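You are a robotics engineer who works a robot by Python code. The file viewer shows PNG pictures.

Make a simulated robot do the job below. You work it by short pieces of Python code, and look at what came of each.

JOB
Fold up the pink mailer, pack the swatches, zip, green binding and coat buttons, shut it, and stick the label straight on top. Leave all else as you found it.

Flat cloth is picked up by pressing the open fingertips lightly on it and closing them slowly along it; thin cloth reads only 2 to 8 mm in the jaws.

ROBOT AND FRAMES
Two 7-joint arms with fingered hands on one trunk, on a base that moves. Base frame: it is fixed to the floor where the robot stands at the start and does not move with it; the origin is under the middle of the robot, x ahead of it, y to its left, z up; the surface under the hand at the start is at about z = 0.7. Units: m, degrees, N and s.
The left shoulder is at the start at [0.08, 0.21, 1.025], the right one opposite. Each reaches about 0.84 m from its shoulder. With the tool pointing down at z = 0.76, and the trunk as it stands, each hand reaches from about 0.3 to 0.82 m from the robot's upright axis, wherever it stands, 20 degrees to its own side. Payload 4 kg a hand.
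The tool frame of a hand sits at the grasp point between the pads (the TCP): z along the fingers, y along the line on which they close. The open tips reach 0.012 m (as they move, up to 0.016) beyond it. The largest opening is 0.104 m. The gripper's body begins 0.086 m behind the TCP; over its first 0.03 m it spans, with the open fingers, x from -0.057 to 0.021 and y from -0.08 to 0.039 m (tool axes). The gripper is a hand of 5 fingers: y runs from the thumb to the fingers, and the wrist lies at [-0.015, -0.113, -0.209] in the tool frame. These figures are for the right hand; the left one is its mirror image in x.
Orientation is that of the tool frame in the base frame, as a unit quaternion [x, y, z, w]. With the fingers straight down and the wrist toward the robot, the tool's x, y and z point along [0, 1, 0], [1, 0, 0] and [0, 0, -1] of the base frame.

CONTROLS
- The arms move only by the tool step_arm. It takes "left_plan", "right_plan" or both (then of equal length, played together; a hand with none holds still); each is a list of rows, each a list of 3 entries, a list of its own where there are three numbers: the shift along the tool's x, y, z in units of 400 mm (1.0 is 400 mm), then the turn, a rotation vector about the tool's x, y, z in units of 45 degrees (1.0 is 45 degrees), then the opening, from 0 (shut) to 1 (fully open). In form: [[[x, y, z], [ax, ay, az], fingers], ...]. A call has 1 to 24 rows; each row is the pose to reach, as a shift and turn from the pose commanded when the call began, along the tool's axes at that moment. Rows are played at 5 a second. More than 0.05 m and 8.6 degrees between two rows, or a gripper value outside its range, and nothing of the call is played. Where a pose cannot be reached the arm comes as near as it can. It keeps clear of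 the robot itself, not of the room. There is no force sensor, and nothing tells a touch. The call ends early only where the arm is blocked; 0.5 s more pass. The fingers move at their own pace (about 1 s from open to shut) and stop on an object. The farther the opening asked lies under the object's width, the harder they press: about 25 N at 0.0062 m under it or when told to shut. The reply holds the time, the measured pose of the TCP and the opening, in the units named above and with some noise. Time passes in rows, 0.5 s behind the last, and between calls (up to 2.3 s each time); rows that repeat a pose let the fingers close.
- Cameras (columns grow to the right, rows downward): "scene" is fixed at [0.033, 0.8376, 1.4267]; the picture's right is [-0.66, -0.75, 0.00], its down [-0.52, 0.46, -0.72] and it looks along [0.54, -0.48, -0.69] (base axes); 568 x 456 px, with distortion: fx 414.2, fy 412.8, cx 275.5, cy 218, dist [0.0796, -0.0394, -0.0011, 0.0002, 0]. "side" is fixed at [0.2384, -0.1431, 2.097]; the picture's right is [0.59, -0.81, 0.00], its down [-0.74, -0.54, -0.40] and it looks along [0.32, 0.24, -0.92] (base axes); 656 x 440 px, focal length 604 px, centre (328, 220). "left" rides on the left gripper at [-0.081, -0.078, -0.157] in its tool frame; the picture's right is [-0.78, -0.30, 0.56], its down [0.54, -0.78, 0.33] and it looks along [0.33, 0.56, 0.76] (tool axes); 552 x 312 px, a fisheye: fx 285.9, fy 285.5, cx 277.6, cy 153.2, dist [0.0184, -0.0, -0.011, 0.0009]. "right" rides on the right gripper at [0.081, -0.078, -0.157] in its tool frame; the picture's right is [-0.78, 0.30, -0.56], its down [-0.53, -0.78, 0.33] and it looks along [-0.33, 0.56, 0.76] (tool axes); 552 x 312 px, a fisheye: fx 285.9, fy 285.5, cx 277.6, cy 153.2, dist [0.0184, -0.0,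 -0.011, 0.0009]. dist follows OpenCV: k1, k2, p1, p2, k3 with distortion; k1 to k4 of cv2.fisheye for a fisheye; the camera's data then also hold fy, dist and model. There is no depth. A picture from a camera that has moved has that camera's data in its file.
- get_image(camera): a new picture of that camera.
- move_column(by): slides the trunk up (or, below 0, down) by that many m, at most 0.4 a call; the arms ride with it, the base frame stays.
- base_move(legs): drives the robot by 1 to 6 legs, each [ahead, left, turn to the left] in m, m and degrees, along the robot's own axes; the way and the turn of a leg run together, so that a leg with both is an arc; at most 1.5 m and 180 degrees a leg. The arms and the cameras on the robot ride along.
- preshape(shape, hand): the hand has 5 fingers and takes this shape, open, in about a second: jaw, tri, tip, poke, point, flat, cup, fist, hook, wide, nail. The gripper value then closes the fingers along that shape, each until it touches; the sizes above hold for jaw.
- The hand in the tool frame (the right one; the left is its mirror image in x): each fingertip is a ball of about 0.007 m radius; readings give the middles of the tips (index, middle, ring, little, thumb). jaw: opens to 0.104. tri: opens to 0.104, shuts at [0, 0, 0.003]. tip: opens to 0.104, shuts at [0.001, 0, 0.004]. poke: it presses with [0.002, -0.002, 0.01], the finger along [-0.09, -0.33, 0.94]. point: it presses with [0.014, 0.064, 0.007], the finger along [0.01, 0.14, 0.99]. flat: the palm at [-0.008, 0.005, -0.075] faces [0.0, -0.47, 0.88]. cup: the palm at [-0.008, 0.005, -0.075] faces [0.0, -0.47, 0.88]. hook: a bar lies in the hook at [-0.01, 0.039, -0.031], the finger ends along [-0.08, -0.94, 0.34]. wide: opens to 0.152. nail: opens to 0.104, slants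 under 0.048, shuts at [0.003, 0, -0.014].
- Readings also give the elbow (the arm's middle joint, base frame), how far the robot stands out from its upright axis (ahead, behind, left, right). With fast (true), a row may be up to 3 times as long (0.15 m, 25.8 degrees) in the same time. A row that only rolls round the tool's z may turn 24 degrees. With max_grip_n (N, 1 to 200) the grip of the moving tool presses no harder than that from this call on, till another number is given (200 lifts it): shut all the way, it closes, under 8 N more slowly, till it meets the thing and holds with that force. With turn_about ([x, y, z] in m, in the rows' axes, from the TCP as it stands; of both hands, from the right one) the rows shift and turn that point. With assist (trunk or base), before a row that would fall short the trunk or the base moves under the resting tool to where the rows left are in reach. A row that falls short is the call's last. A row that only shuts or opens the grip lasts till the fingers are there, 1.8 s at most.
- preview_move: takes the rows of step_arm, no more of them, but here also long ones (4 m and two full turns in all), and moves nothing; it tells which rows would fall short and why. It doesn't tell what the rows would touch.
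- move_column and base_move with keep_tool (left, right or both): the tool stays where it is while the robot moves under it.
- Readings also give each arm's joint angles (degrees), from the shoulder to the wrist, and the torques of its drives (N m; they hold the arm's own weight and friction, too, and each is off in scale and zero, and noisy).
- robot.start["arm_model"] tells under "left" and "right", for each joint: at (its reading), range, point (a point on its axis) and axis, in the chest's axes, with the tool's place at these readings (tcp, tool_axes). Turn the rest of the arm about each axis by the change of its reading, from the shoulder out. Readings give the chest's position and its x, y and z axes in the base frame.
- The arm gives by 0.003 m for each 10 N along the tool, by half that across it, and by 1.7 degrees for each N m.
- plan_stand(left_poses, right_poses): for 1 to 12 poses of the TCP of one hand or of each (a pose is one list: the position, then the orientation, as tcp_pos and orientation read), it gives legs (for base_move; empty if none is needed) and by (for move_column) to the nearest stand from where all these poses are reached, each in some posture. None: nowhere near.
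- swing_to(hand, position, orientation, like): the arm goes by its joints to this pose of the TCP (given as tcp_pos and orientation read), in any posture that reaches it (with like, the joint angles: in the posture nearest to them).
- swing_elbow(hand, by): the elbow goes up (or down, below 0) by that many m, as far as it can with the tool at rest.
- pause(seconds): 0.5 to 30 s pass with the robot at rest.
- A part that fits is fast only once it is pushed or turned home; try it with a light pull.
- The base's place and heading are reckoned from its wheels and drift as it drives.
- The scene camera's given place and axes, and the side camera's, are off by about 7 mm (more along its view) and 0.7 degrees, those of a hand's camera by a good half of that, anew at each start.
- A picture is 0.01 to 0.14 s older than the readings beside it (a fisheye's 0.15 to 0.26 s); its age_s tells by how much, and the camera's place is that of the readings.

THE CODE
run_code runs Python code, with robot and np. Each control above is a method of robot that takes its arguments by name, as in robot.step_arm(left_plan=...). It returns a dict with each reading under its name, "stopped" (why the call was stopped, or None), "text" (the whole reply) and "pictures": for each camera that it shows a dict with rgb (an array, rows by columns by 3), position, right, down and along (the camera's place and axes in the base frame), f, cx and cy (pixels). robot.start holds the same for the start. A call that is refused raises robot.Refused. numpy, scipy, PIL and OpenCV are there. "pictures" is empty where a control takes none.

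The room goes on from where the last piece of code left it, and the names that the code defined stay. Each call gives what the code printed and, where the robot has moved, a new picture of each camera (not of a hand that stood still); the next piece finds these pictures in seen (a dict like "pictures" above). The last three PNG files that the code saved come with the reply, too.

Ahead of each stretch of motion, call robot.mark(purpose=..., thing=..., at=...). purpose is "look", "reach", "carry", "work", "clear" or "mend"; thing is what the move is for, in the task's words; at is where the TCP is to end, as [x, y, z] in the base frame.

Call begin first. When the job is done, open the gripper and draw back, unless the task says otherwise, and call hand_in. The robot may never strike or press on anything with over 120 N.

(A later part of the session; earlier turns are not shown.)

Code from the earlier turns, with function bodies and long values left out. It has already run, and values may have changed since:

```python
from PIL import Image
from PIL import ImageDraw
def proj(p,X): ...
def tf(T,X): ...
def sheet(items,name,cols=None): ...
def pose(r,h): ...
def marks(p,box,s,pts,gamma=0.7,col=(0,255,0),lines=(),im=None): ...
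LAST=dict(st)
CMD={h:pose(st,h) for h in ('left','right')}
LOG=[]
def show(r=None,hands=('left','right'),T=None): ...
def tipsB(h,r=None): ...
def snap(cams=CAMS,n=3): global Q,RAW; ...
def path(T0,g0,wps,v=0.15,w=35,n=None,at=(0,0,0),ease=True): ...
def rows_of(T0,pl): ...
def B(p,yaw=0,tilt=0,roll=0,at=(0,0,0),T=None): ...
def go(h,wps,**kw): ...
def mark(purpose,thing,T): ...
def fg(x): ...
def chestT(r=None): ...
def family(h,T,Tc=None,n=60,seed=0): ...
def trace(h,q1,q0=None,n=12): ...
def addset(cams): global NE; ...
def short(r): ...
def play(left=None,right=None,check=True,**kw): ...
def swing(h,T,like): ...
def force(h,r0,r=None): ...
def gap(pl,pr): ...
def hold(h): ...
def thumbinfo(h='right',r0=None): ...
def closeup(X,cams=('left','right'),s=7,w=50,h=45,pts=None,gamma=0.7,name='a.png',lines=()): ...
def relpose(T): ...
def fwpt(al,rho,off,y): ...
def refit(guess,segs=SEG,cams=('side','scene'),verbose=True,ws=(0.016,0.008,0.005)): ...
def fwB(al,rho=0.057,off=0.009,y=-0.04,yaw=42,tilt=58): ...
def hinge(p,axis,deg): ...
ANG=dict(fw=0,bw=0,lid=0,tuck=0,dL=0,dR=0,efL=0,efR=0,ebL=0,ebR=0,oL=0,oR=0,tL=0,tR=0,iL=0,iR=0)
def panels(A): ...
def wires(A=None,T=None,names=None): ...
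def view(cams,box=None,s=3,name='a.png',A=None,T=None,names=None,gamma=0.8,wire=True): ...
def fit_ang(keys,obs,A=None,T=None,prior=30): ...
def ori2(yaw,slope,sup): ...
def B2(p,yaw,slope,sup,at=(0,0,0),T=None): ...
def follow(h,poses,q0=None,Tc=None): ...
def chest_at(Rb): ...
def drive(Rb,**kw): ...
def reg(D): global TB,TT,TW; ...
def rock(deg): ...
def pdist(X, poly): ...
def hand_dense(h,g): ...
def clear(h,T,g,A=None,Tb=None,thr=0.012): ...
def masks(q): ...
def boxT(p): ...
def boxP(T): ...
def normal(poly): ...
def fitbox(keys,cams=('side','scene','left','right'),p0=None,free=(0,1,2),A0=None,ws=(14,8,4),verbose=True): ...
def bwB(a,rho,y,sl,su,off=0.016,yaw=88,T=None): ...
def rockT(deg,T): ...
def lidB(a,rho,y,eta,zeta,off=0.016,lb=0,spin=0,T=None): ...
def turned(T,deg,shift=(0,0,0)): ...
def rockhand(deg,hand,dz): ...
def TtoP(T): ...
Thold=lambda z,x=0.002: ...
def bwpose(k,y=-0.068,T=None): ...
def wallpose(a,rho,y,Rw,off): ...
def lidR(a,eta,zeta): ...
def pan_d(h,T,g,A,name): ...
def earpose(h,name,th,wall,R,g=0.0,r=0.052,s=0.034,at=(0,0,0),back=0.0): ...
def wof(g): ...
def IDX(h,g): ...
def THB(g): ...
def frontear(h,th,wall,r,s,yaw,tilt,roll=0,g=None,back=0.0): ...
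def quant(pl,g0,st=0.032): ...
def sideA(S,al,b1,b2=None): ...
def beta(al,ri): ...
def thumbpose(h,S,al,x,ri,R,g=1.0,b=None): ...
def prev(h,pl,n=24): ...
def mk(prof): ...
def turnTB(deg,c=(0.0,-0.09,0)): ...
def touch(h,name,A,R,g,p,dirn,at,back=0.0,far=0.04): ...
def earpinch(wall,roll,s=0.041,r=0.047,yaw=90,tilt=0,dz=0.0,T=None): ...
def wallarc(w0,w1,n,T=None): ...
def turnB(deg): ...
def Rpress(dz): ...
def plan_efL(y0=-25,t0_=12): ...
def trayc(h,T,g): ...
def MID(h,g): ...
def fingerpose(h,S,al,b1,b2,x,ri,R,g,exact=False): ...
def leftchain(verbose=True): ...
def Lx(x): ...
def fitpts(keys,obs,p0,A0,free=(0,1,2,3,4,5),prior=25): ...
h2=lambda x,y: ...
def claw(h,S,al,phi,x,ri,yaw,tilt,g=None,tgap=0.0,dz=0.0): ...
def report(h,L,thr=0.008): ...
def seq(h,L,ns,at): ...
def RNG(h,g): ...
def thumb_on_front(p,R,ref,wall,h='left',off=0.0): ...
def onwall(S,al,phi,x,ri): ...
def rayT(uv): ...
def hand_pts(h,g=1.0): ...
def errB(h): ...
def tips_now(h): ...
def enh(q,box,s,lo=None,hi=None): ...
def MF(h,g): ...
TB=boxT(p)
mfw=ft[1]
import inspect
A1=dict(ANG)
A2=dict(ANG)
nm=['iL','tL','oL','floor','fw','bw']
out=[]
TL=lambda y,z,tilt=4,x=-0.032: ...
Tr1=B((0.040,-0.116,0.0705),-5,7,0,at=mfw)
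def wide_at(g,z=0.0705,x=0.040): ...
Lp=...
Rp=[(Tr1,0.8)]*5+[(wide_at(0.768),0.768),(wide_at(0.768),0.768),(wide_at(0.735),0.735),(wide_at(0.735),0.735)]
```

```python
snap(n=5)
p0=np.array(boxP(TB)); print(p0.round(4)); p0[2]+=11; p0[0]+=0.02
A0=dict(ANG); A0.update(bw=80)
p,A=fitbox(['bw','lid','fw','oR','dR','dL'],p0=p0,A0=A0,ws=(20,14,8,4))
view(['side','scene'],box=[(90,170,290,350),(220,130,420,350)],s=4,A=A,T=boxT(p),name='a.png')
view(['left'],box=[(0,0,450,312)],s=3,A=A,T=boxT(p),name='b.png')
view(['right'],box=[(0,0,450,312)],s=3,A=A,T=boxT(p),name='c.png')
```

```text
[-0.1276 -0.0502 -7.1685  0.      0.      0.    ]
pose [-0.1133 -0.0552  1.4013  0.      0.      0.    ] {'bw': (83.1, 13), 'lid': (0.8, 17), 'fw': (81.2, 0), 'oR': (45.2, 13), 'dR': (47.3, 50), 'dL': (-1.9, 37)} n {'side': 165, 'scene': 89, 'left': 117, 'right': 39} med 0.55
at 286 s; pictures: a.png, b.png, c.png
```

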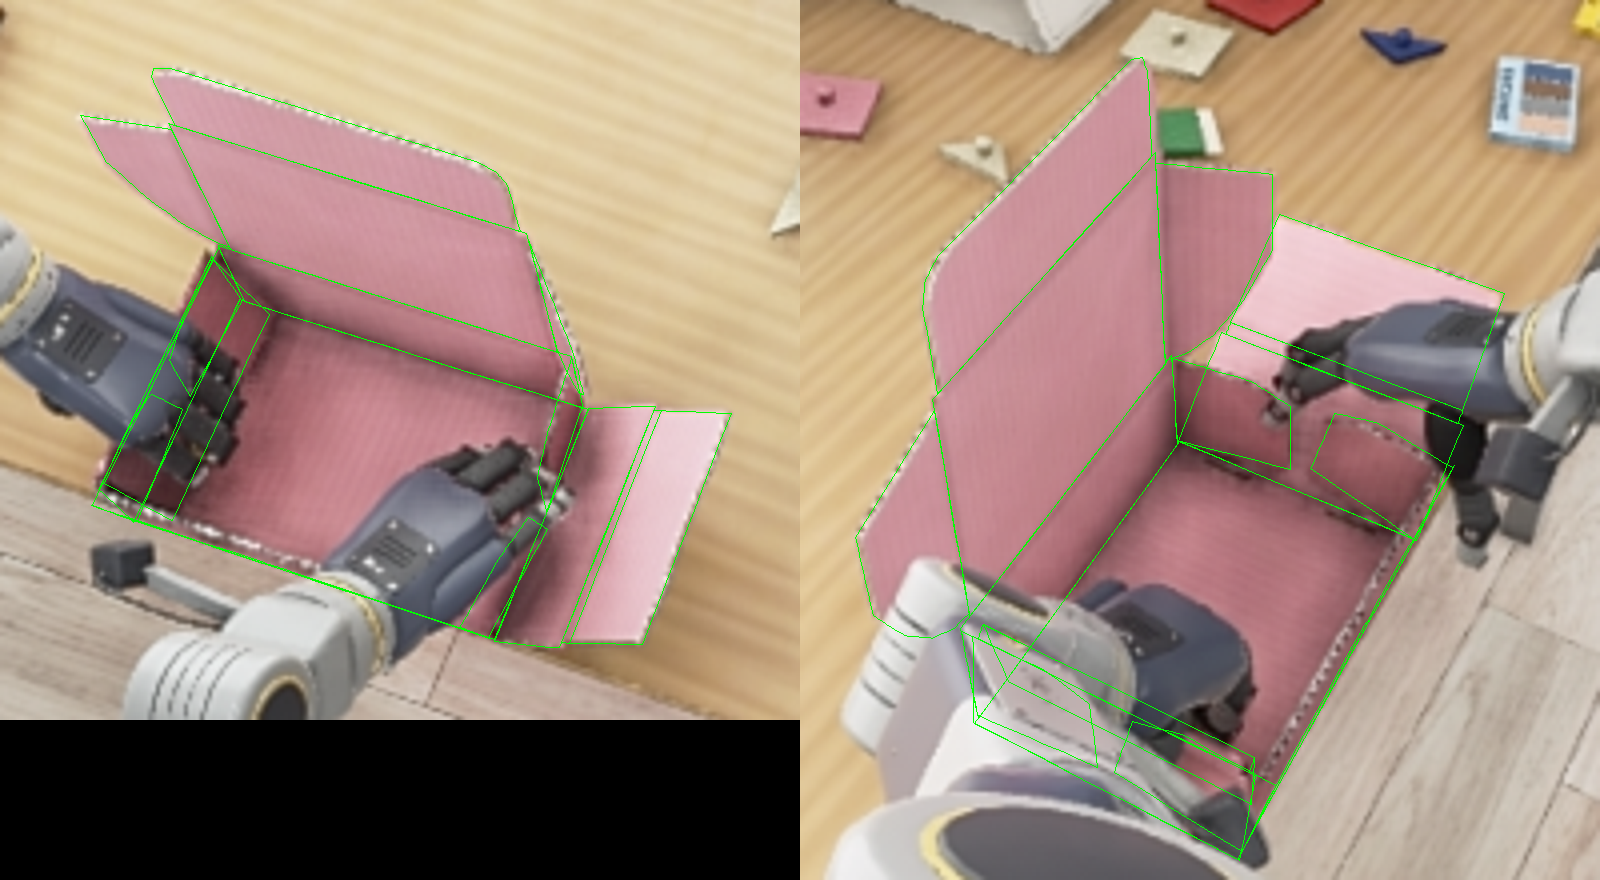

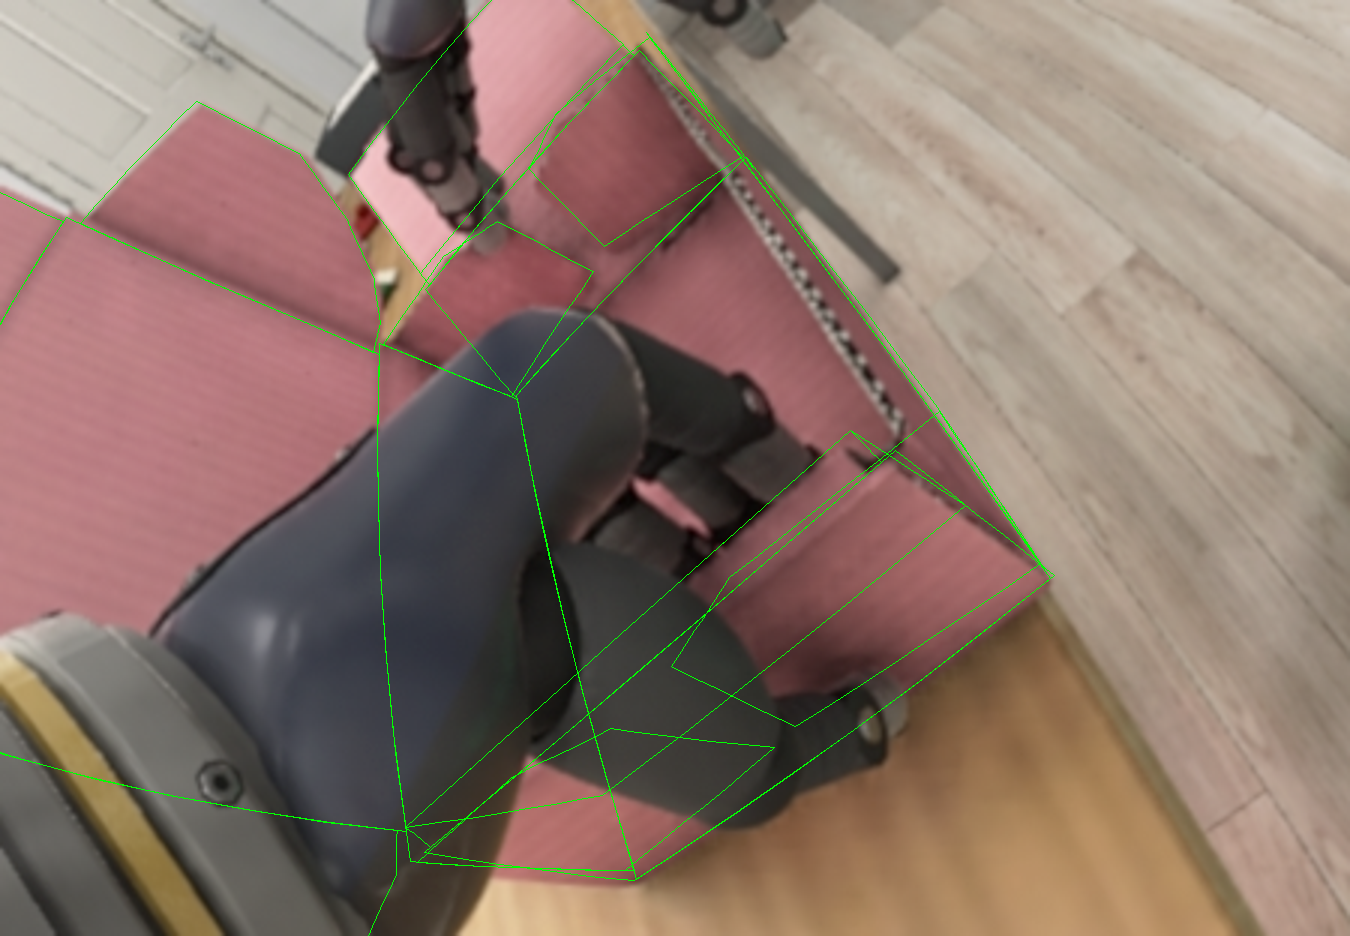

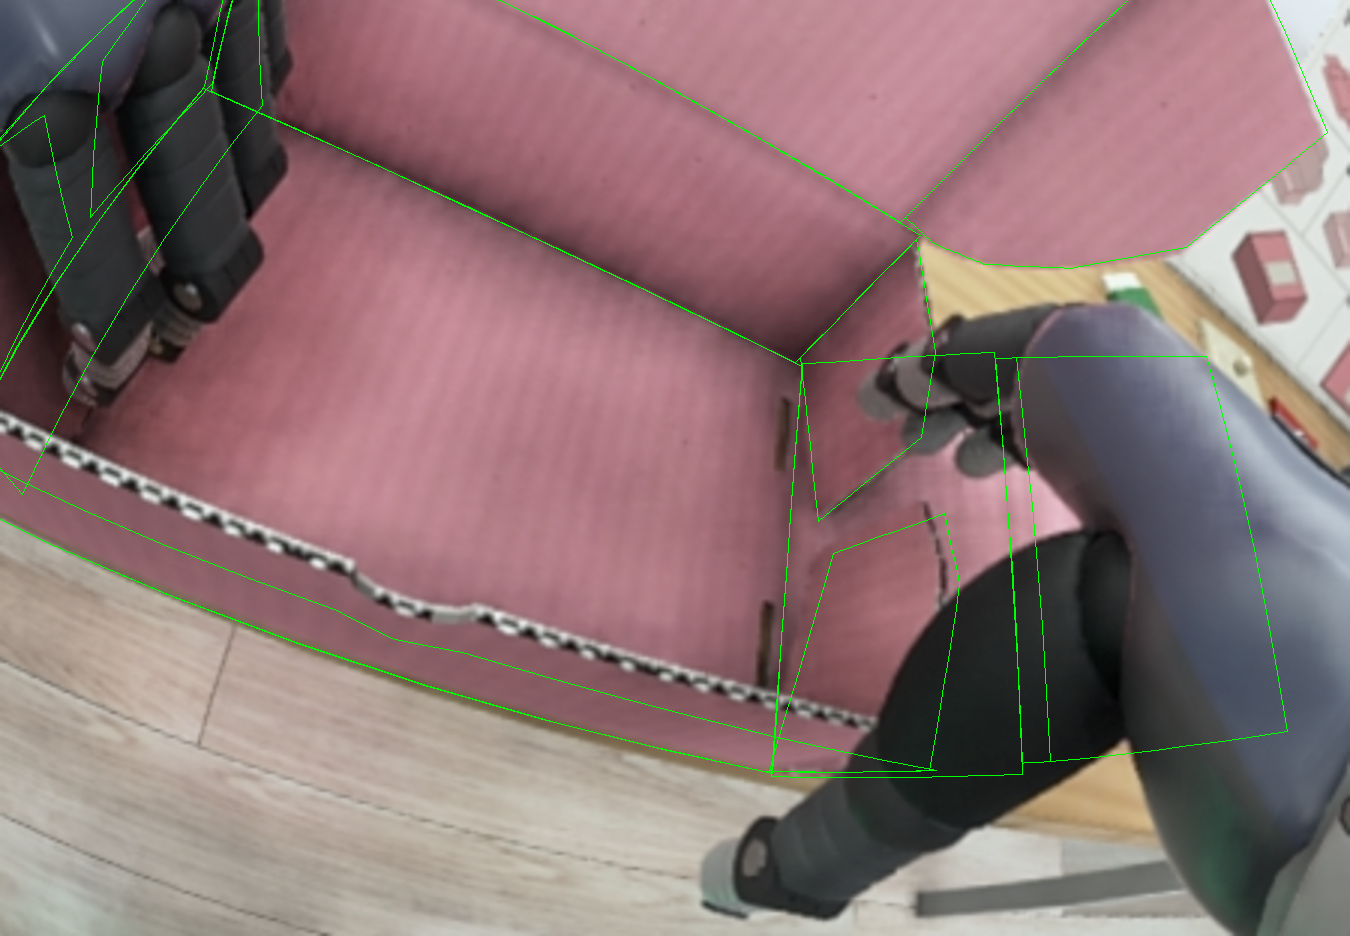

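```python
obs=[('right','fw',4,None,(117.0,189.0)),('right','fw',2,None,(158.3,203.0)),('right','fw',4,5,(20,148.5)),('right','fw',1,2,(266,237)),
     ('left','fw',5,None,(300,143)),('left','fw',1,None,(213,16.5)),('left','floor',3,None,(348.5,193)),('left','floor',3,0,(312,138)),('right','floor',0,3,(100,211)),('right','floor',1,None,(266.5,120.5)),('right','floor',1,2,(150,66))]
p2,A2=fitpts(['fw'],obs,p,A,free=(0,1,2))
Tn=boxT(p)
for h in ('left','right'): print(tf(np.linalg.inv(Tn)@pose(LAST,h),np.array(LAST[h+'_fingertips'])).round(4))
A2.update(efL=90,ebL=90)
out=[]
for t_,i_ in ((45,110),(70,85)):
    A3=dict(A2); A3.update(oL=91,tL=t_,iL=i_)
    out.append(marks(Q['left'],(200,110,360,240),5,[],0.6,lines=wires(A3,boxT(p2),['iL','tL','oL','fw','efL'])))
sheet(out,'a.png')
sheet([enh(Q['left'],(240,120,330,190),12)],'b.png')
```

```text
[-0.1122 -0.0556  1.3649  0.      0.      0.    ] {'fw': 86.0} [-1.1 -0.1 -0.4  0.4  1.  -2.1 -0.5 -0.3 -3.  -2.  -0.2 -0.1  2.1  1.9  0.9  0.5 -0.8]
[[-0.0419  0.0856  0.0258]
 [-0.025   0.0854  0.0272]
 [-0.0078  0.0854  0.0299]
 [ 0.007   0.0813  0.041 ]
 [-0.0287  0.1256  0.0244]]
[[ 0.0127 -0.0984  0.0699]
 [ 0.0093 -0.1152  0.0689]
 [ 0.0059 -0.1311  0.0728]
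 [-0.0031 -0.1453  0.0918]
 [-0.1099 -0.0755  0.0559]]
at 286 s; pictures: a.png, b.png
```

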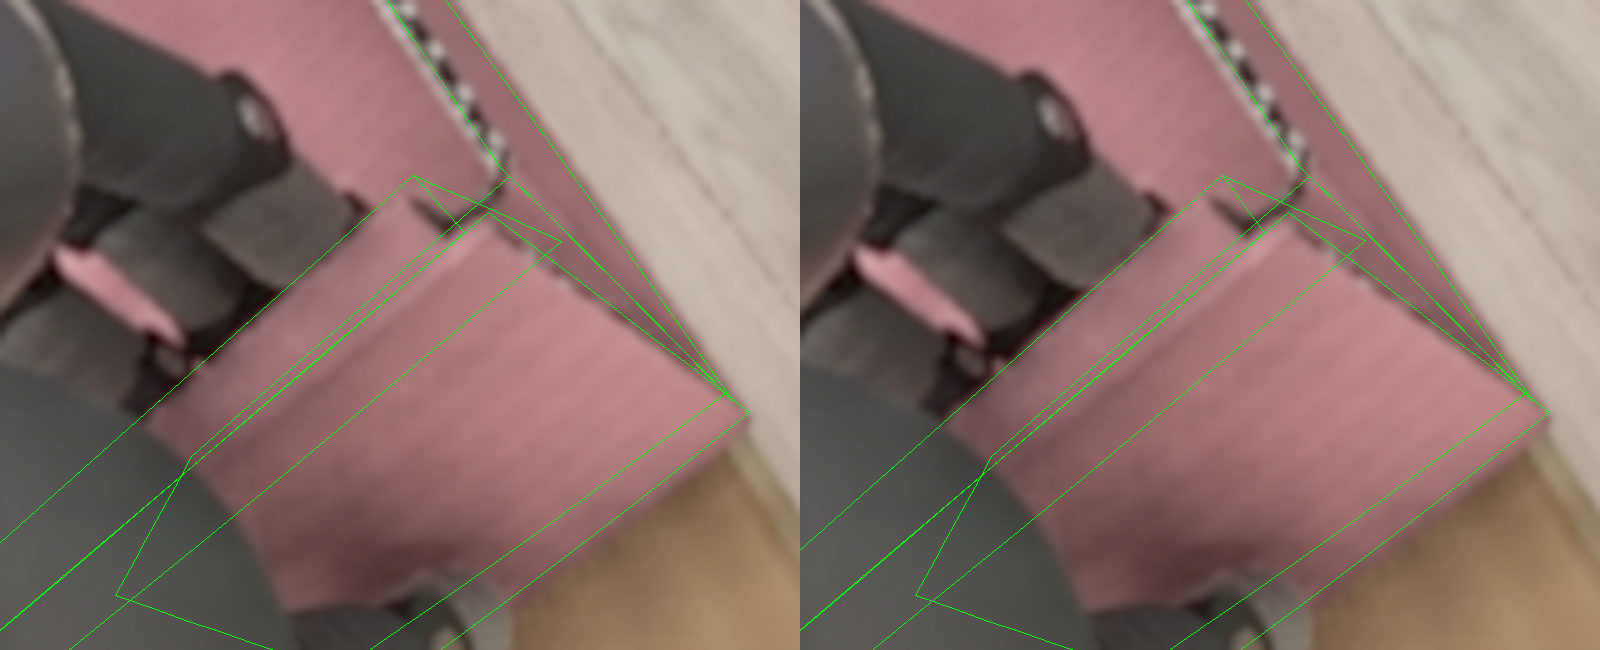

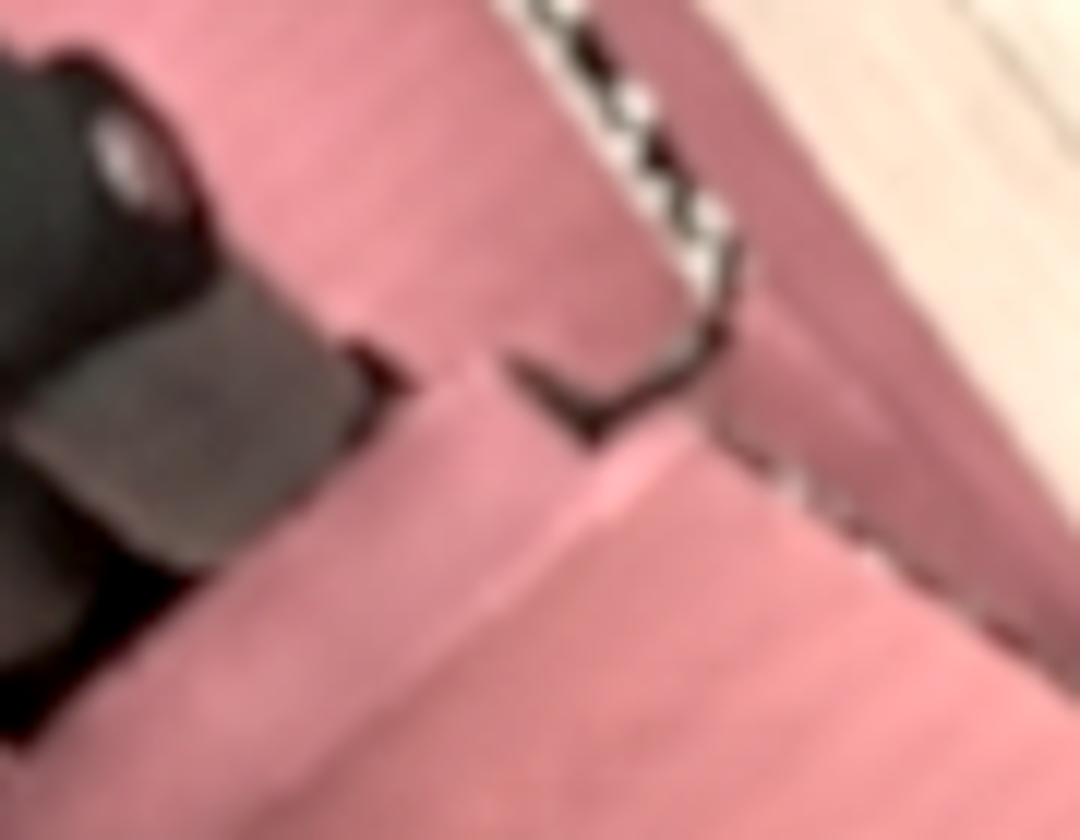

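```python
pb=(p+p2)/2; TB=boxT(pb); ANG.update(fw=86,bw=83,lid=0.8,dR=47,oL=90,tL=46,iL=112)
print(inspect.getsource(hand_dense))
Tb=np.linalg.inv(TB)@CMD['left']; print(Tb.round(3))
import matplotlib; matplotlib.use('Agg'); import matplotlib.pyplot as plt
def plot2d(L,h,S,name='a.png'):
    fig,ax=plt.subplots(1,len(L),figsize=(4.6*len(L),5.4)); ax=np.atleast_1d(ax); sy=1 if S=='L' else -1
    for a,(T,g,A) in zip(ax,L):
        P_=panels(A)
        for n in ('o','t','i'):
            q=P_[n+S][1]; a.plot(q[:2,1],q[:2,2],'m',lw=6,solid_capstyle='round')
        a.plot([sy*0.03,sy*0.116],[0.0015,0.0015],'m',lw=6)
        for n in ('ef','eb'): q=P_[n+S][1]; a.plot(q[:,1],q[:,2],'r',lw=2)
        pp,nm=hand_dense(h,g); X=tf(np.linalg.inv(TB)@T,pp[:,:3])
        for x,r_ in zip(X,pp[:,3]): a.add_patch(plt.Circle((x[1],x[2]),r_,fill=False,color='k',lw=0.5))
        a.set_aspect('equal'); a.set_xlim(sorted([sy*0.04,sy*0.18])); a.set_ylim(-0.005,0.16); a.grid(alpha=.3)
    plt.tight_layout(); plt.savefig(name,dpi=85); plt.close()
L=[(pose(LAST,'left'),0.25,dict(ANG))]
for tilt,g,yt,zt,A_ in ((-12,0.30,0.127,0.036,sideA('L',90,50,112)),(-12,0.08,0.127,0.033,sideA('L',90,80,100)),(-18,0.1,0.129,0.034,sideA('L',90,80,100))):
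    L.append((B((-0.028,yt,zt),-95,tilt,at=THB(g)),g,A_))
report('left',L); plot2d(L,'left','L')
```

```text
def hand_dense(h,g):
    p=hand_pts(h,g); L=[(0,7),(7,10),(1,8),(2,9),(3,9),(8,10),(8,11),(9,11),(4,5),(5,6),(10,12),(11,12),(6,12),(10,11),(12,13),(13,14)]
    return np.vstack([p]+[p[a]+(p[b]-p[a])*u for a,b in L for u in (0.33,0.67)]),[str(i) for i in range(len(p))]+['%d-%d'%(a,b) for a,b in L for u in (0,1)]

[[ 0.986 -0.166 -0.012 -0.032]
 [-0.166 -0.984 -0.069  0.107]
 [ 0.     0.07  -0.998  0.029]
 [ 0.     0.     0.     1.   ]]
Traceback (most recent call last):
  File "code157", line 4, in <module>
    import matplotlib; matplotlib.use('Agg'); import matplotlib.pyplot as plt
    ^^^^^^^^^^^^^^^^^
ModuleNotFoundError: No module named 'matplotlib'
at 286 s; pictures: none, as the robot has not moved
```

```python
def plot2d(L,h,S,name='a.png',sc=3300,yr=(0.04,0.18),zr=(-0.005,0.16)):
    sy=1 if S=='L' else -1; out=[]
    for (T,g,A) in L:
        I=Image.new('RGB',(int((yr[1]-yr[0])*sc),int((zr[1]-zr[0])*sc)),'white'); d=ImageDraw.Draw(I); f=lambda y,z:((sy*y-yr[0])*sc,(zr[1]-z)*sc)
        for v in np.arange(0,0.3,0.01): d.line([f(sy*v,zr[0]),f(sy*v,zr[1])],fill=(235,235,235)); d.line([f(sy*yr[0],v),f(sy*yr[1],v)],fill=(235,235,235))
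        P_=panels(A)
        for n in ('o','t','i'):
            q=P_[n+S][1]; d.line([f(*q[0,1:]),f(*q[1,1:])],fill=(240,120,160),width=int(0.003*sc))
        d.line([f(0,0.0015),f(sy*0.116,0.0015)],fill=(240,120,160),width=int(0.003*sc))
        for n in ('ef','eb'): d.line([f(*x[1:]) for x in P_[n+S][1]],fill=(200,0,0),width=3)
        pp,nm=hand_dense(h,g); X=tf(np.linalg.inv(TB)@T,pp[:,:3])
        for x,r_ in zip(X,pp[:,3]):
            u=f(x[1],x[2]); d.ellipse([u[0]-r_*sc,u[1]-r_*sc,u[0]+r_*sc,u[1]+r_*sc],outline=(0,0,0))
        out.append(I)
    sheet(out,name)
L=[(pose(LAST,'left'),0.25,dict(ANG))]
for tilt,g,yt,zt,A_ in ((-12,0.30,0.127,0.036,sideA('L',90,50,112)),(-12,0.08,0.127,0.033,sideA('L',90,80,100)),(-18,0.1,0.129,0.034,sideA('L',90,80,100))):
    L.append((B((-0.028,yt,zt),-95,tilt,at=THB(g)),g,A_))
report('left',L); plot2d(L,'left','L')
q=Q['left']; pp=hand_pts('left',0.25); X=tf(pose(LAST,'left'),pp[:,:3]); I=marks(q,(60,60,360,312),4,list(X[:12]),0.6); d=ImageDraw.Draw(I)
for x,r_ in zip(X[:12],pp[:12,3]):
    u=(proj(q,x)+0.5-np.array([60,60]))*4; rr=r_/np.linalg.norm(x-q['position'])*286*4; d.ellipse([u[0]-rr,u[1]-rr,u[0]+rr,u[1]+rr],outline=(0,255,0))
I.save('b.png')
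```

```text
g 0.25 thumb [-0.03   0.127  0.025] fing [-0.033  0.086  0.026] {'efL': (5, '4'), 'oL': (2, '4'), 'tL': (3, '6'), 'iL': (-6, '0')} 0.123
g 0.30 thumb [-0.028  0.127  0.036] fing [-0.029  0.082  0.025] {'efL': (0, '5-6'), 'oL': (-4, '5-6'), 'tL': (-4, '5-6'), 'iL': (-3, '5-6')} 0.086
g 0.08 thumb [-0.028  0.127  0.033] fing [-0.027  0.104  0.027] {'efL': (-1, '0'), 'ebL': (6, '2'), 'oL': (0, '5-6'), 'tL': (0, '5-6'), 'iL': (-5, '0')} 0.098
g 0.10 thumb [-0.028  0.129  0.034] fing [-0.027  0.105  0.025] {'efL': (-1, '0'), 'ebL': (5, '2'), 'oL': (-2, '5-6'), 'tL': (-2, '5-6'), 'iL': (-6, '0')} 0.079
at 286 s; pictures: a.png, b.png
```

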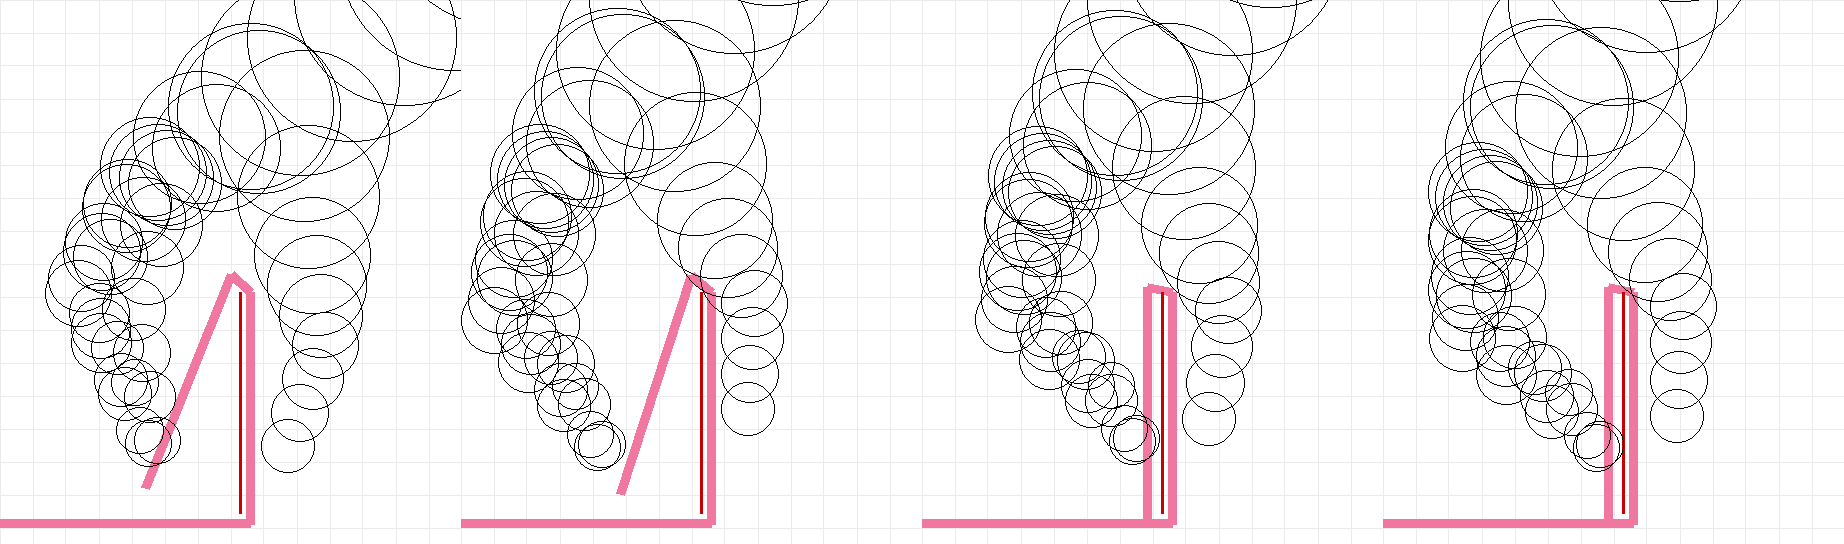

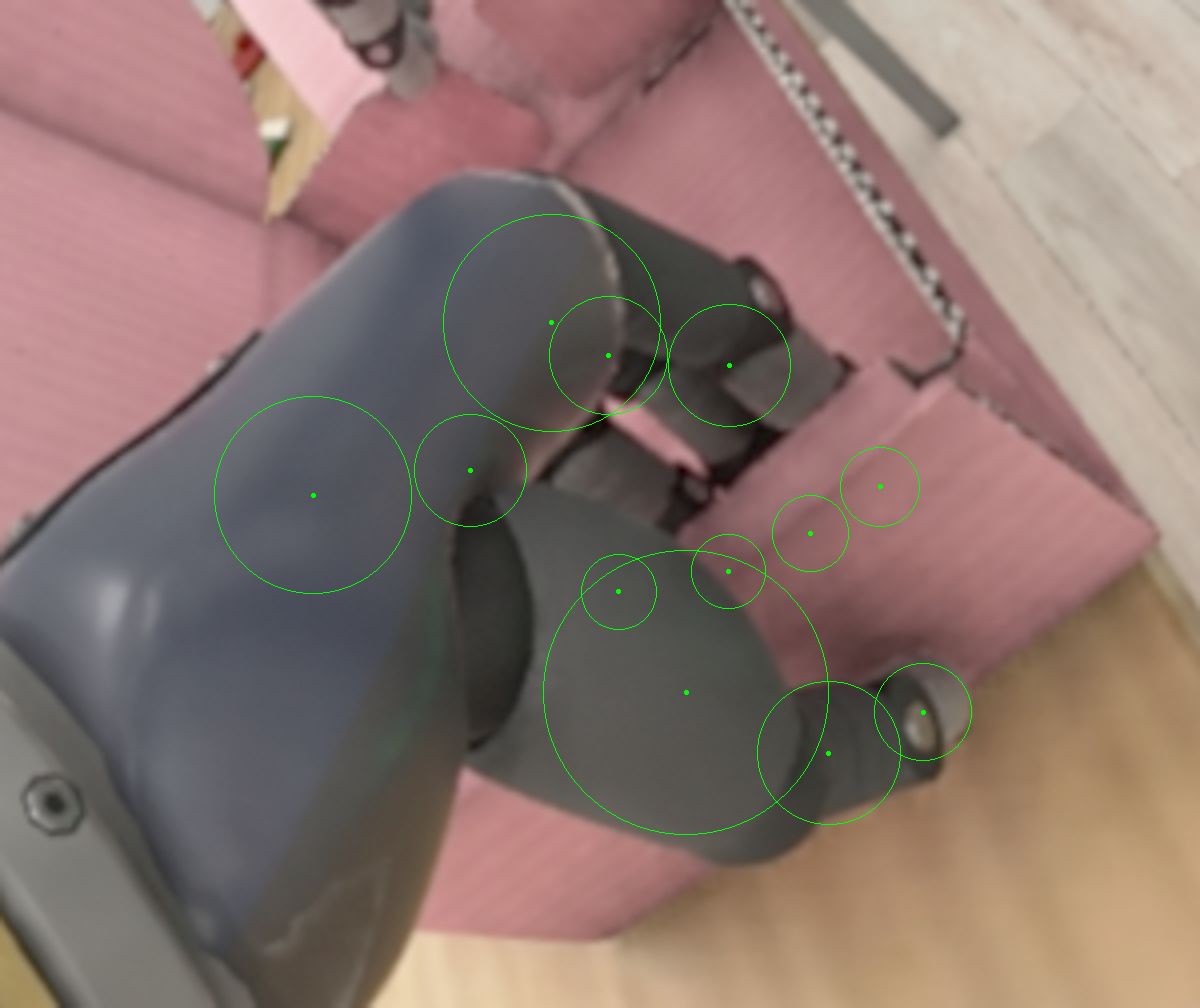

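```python
def LT(g,tilt,yt,zt,yaw,gc=None): return (B((-0.030,yt,zt),yaw,tilt,at=THB(g)),g if gc is None else gc)
Lp=[LT(0.28,0,0.1265,0.027,-98.5,0.305),LT(0.27,-4,0.1265,0.029,-97.5,0.305),LT(0.26,-8,0.1265,0.030,-96.5,0.27),LT(0.23,-9,0.1265,0.029,-96,0.235),LT(0.19,-9,0.126,0.028,-95.5,0.20),
    LT(0.16,-9,0.126,0.027,-95,0.16),LT(0.13,-9,0.126,0.026,-94.5,0.12),LT(0.10,-9,0.1255,0.025,-94,0.08),LT(0.07,-9,0.1255,0.024,-94,0.0),LT(0.05,-9,0.1255,0.023,-94,0.0),LT(0.04,-9,0.1255,0.022,-94,0.0),LT(0.04,-9,0.1255,0.022,-94,0.0)]
print(prev('left',Lp)); r0=LAST
mark('work','pink mailer',Lp[-1][0])
r=play(Lp); show(); print(tipsB('left').round(4),r['left_fingertips'],force('left',r0))
snap()
sheet([enh(Q['left'],(200,100,360,240),6),enh(Q['right'],(0,0,200,200),4)],'a.png')
```

```text
every row is in reach
t 288.9 stopped None ["left joints allow a turn about the tool's z of: [320.0, -20.0]"]
  left tcp [-0.031   0.1147  0.0239] err mm [-0.2 -0.6  1.5] deg 0.2 w 0.016 q [  20  102 -134   82  -31   33  112] tau [ 0.4 12.4  3.1 -1.2 -0.1 -0.1 -0. ]
  right tcp [-0.05   -0.0902  0.0629] err mm [ 0.1 -0.5  0.9] deg 0.2 w 0.1123 q [  2   9 -20 115 -16 -84  24] tau [-0.2  6.4  0.7  4.6 -0.4  0.9  0. ]
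[[-0.0381  0.101   0.0187]
 [-0.0212  0.1019  0.0184]
 [-0.0035  0.1004  0.0212]
 [ 0.0093  0.0968  0.0343]
 [-0.0308  0.1188  0.0252]] [[-0.0062, 0.0147, 0.0029], [0.0106, 0.0128, 0.0035], [0.0284, 0.0126, 0.0007], [0.0414, 0.0133, -0.0127], [-0.0001, -0.0043, -0.0007]] [ 2.2  0.2 -7.2]
at 289 s; pictures: scene, left, side, a.png
```

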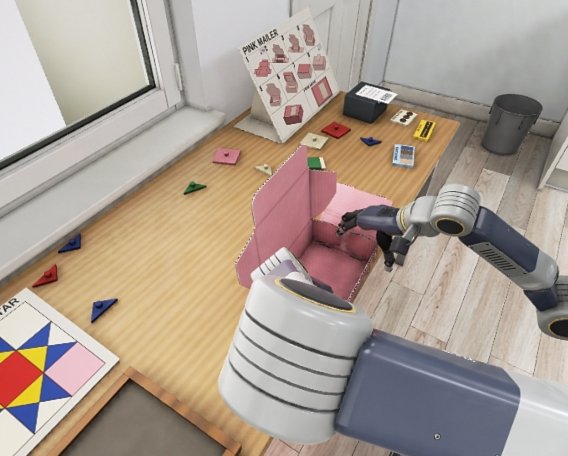

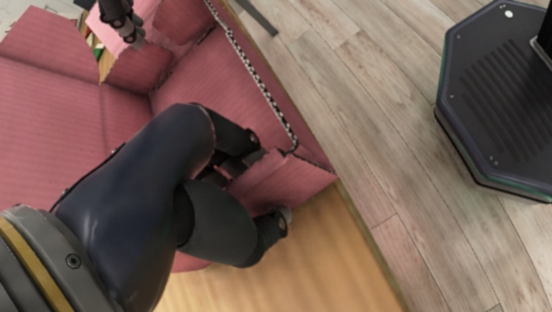

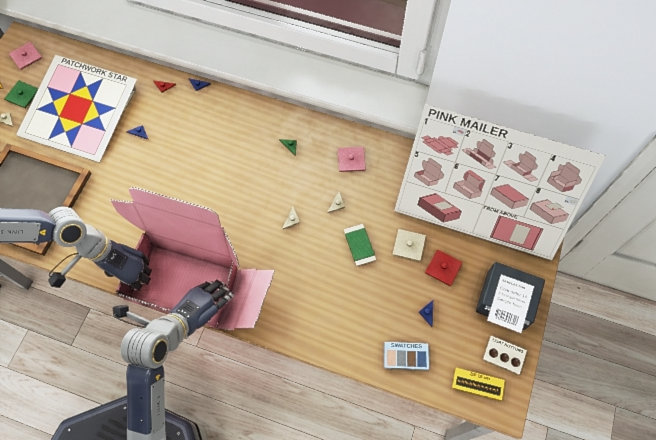

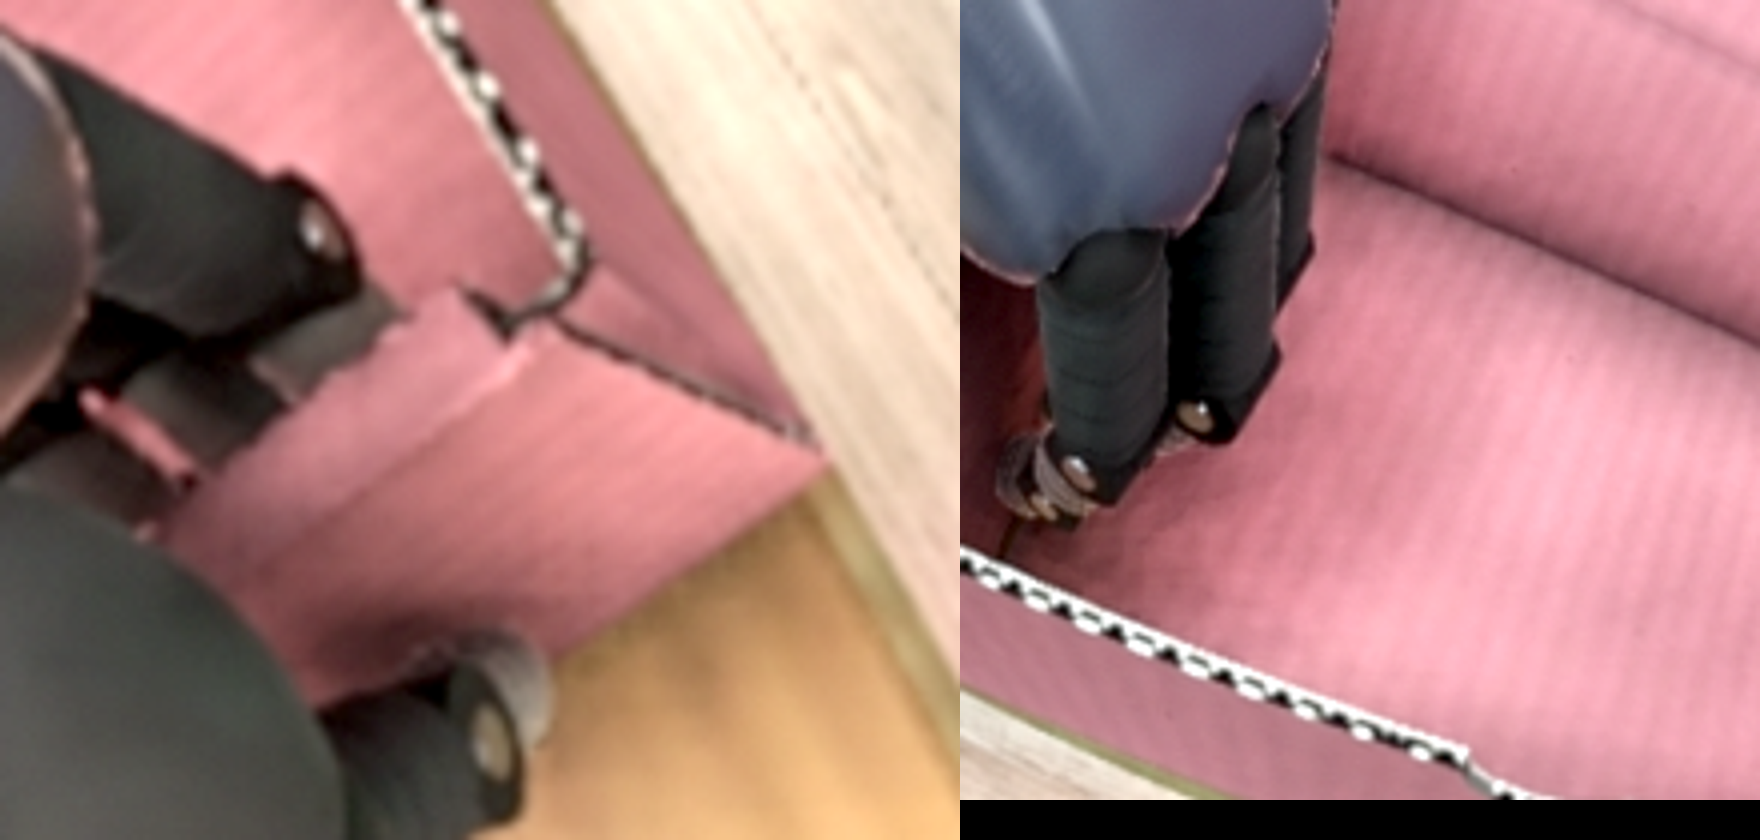

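```python
snap(n=6)
p,A=fitbox(['bw','lid','oR','dR','dL'],ws=(10,6,4))
A.update(tL=60,iL=119)
sheet([enh(Q['right'],(0,90,70,160),12,lo=5,hi=120),marks(Q['right'],(0,90,70,160),12,[],0.5,lines=wires(A,boxT(p),['iL','floor'])+[tf(boxT(p),[[-0.055,0.1075,0.003],[-0.025,0.1075,0.003],[-0.025,0.1115,0.003],[-0.055,0.1115,0.003],[-0.055,0.1075,0.003]])])],'a.png')
sheet([enh(Q['side'],(100,225,190,315),9),marks(Q['side'],(100,225,190,315),9,[],0.6,lines=wires(A,boxT(p),['iL','oL','floor','fw','bw']))],'b.png')
sheet([enh(Q['left'],(240,120,345,200),9),marks(Q['left'],(240,120,345,200),9,[],0.6,lines=wires(A,boxT(p),['iL','oL','tL','floor','fw']))],'c.png')
```

```text
pose [-0.1103 -0.0589  2.5344  0.      0.      0.    ] {'bw': (84.0, 8), 'lid': (-0.3, 13), 'oR': (45.3, 14), 'dR': (46.6, 45), 'dL': (-2.6, 43)} n {'side': 173, 'scene': 92, 'left': 71, 'right': 52} med 0.5
at 289 s; pictures: a.png, b.png, c.png
```

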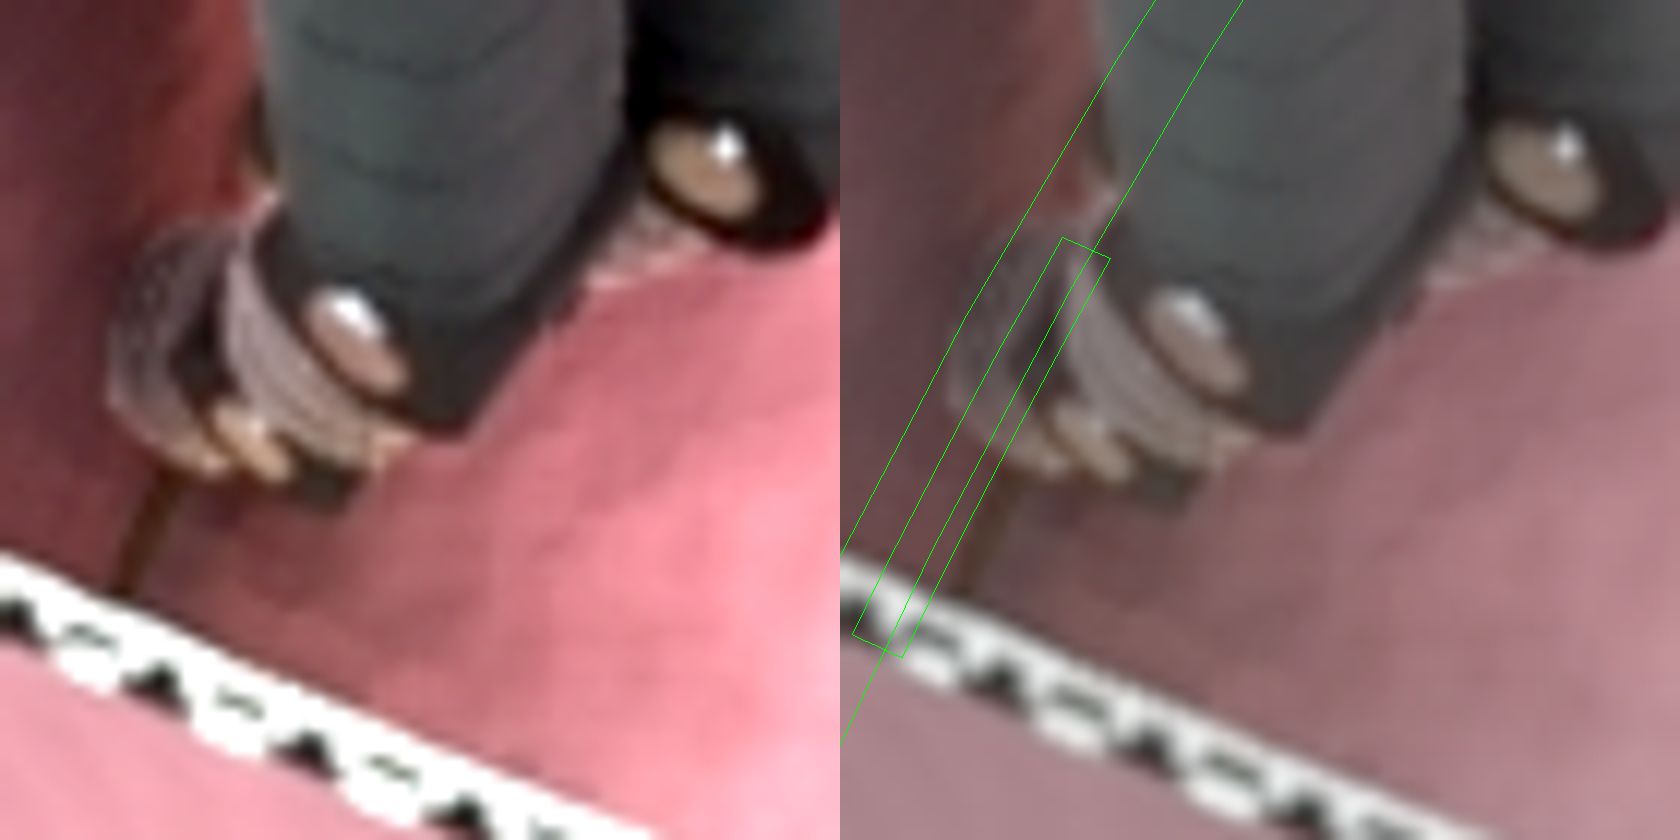

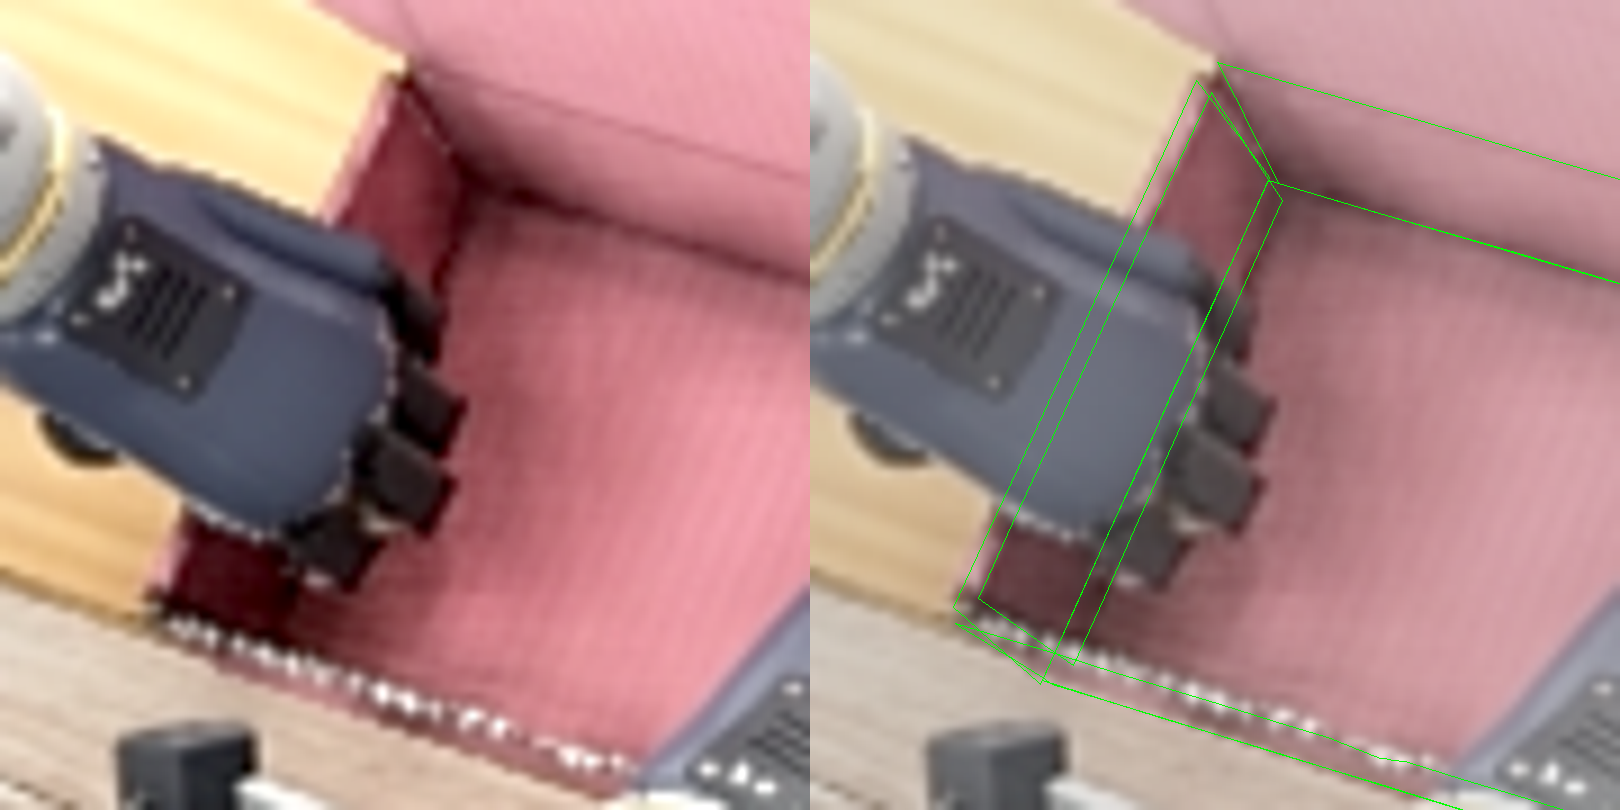

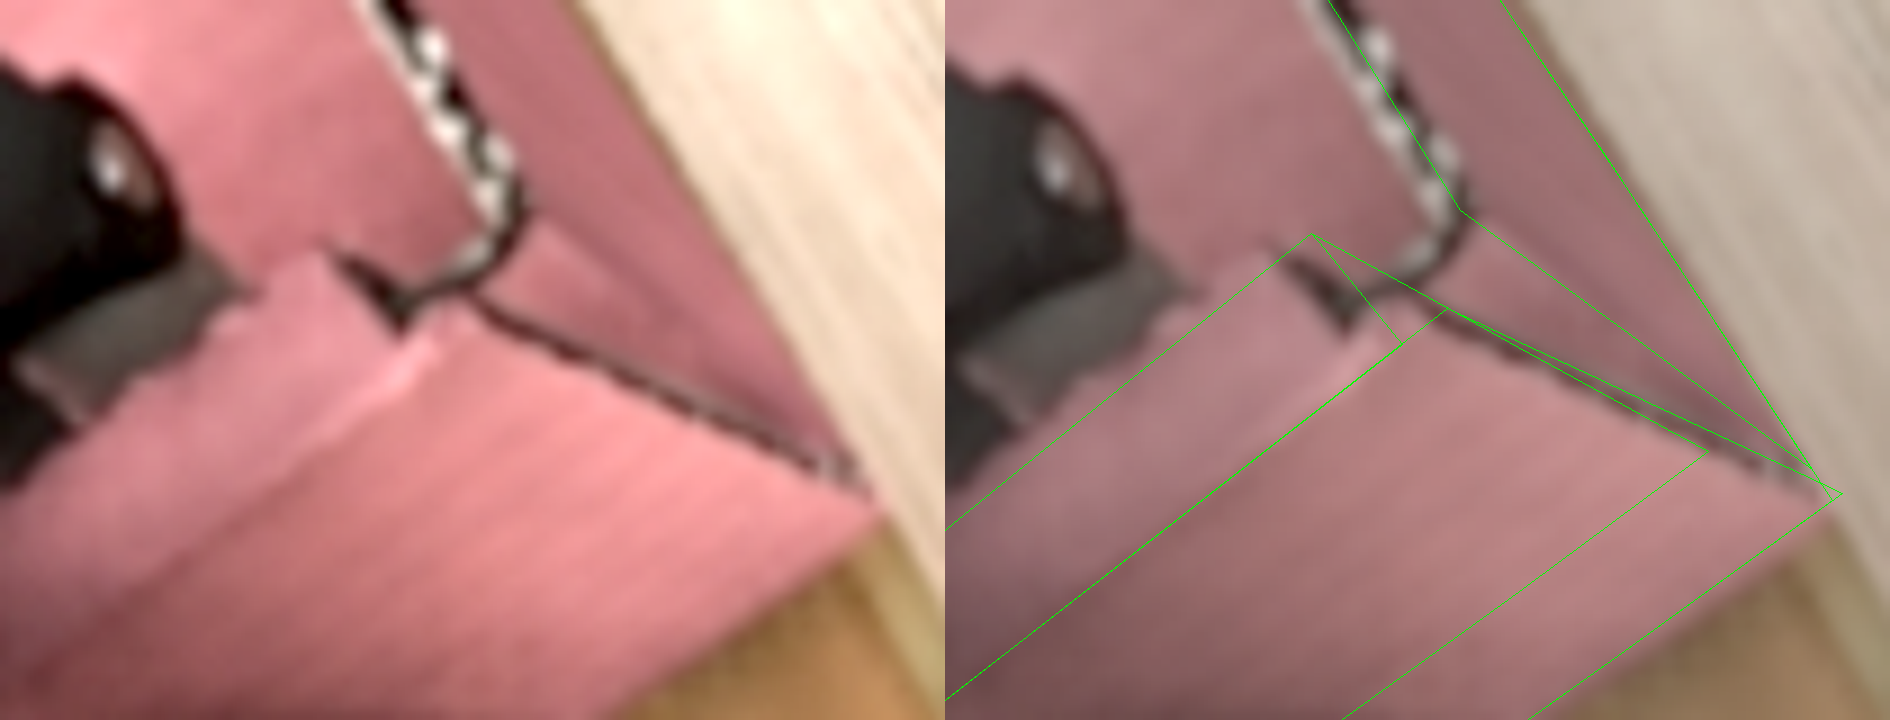

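```python
TB=boxT(p); ANG.update(bw=84,lid=0,dR=47,oL=90.5,tL=58,iL=121,fw=86)
PK=np.array([0.002,-0.002,0.003])   # centre of the poking fingertip
Tp=lambda z,x=-0.064,y=0.111,yaw=15,tilt=42: B((x,y,z),yaw,tilt,0,at=PK)
Tup=B((0.0,-0.10,0.105),-3,12,0,at=mfw)
Tmid=B((-0.075,0.02,0.125),8,30,0,at=PK)
print(tf(np.linalg.inv(TB)@Tup,[0,0,0]).round(3))
for T in (Tmid,Tp(0.10),Tp(0.082)):
    print(gap([(CMD['left'],0.1)],[(T,0.1)]),clear('right',T,0.1))
pl=go('right',[(Tup,0.735),(Tmid,0.735),(Tp(0.098,x=-0.068),0.735)]); print(len(pl),prev('right',pl))
print(tf(np.linalg.inv(TB)@CMD['left'],hand_pts('left',0.1)[:,:3]).round(3))
```

```text
[-0.065 -0.085  0.09 ]
(np.float64(0.057), 0, 10, 0) {}
(np.float64(-0.001), 0, 10, 2) {'fw': (11, '4'), 'tL': (8, '4'), 'iL': (8, '4')}
(np.float64(-0.012), 0, 10, 2) {'fw': (-3, '4-5'), 'efL': (-2, '4'), 'oL': (0, '4'), 'tL': (-8, '4'), 'iL': (-8, '4')}
11 every row is in reach
[[-0.038  0.109  0.018]
 [-0.021  0.107  0.017]
 [-0.004  0.105  0.02 ]
 [ 0.011  0.102  0.034]
 [-0.029  0.133  0.022]
 [-0.029  0.14   0.055]
 [-0.03   0.132  0.081]
 [-0.041  0.088  0.054]
 [-0.022  0.072  0.056]
 [ 0.01   0.074  0.061]
 [-0.04   0.089  0.093]
 [ 0.008  0.084  0.098]
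 [-0.016  0.121  0.134]
 [-0.012  0.159  0.181]
 [-0.009  0.197  0.247]
 [-0.112  0.186  0.204]]
at 289 s; pictures: scene, side
```

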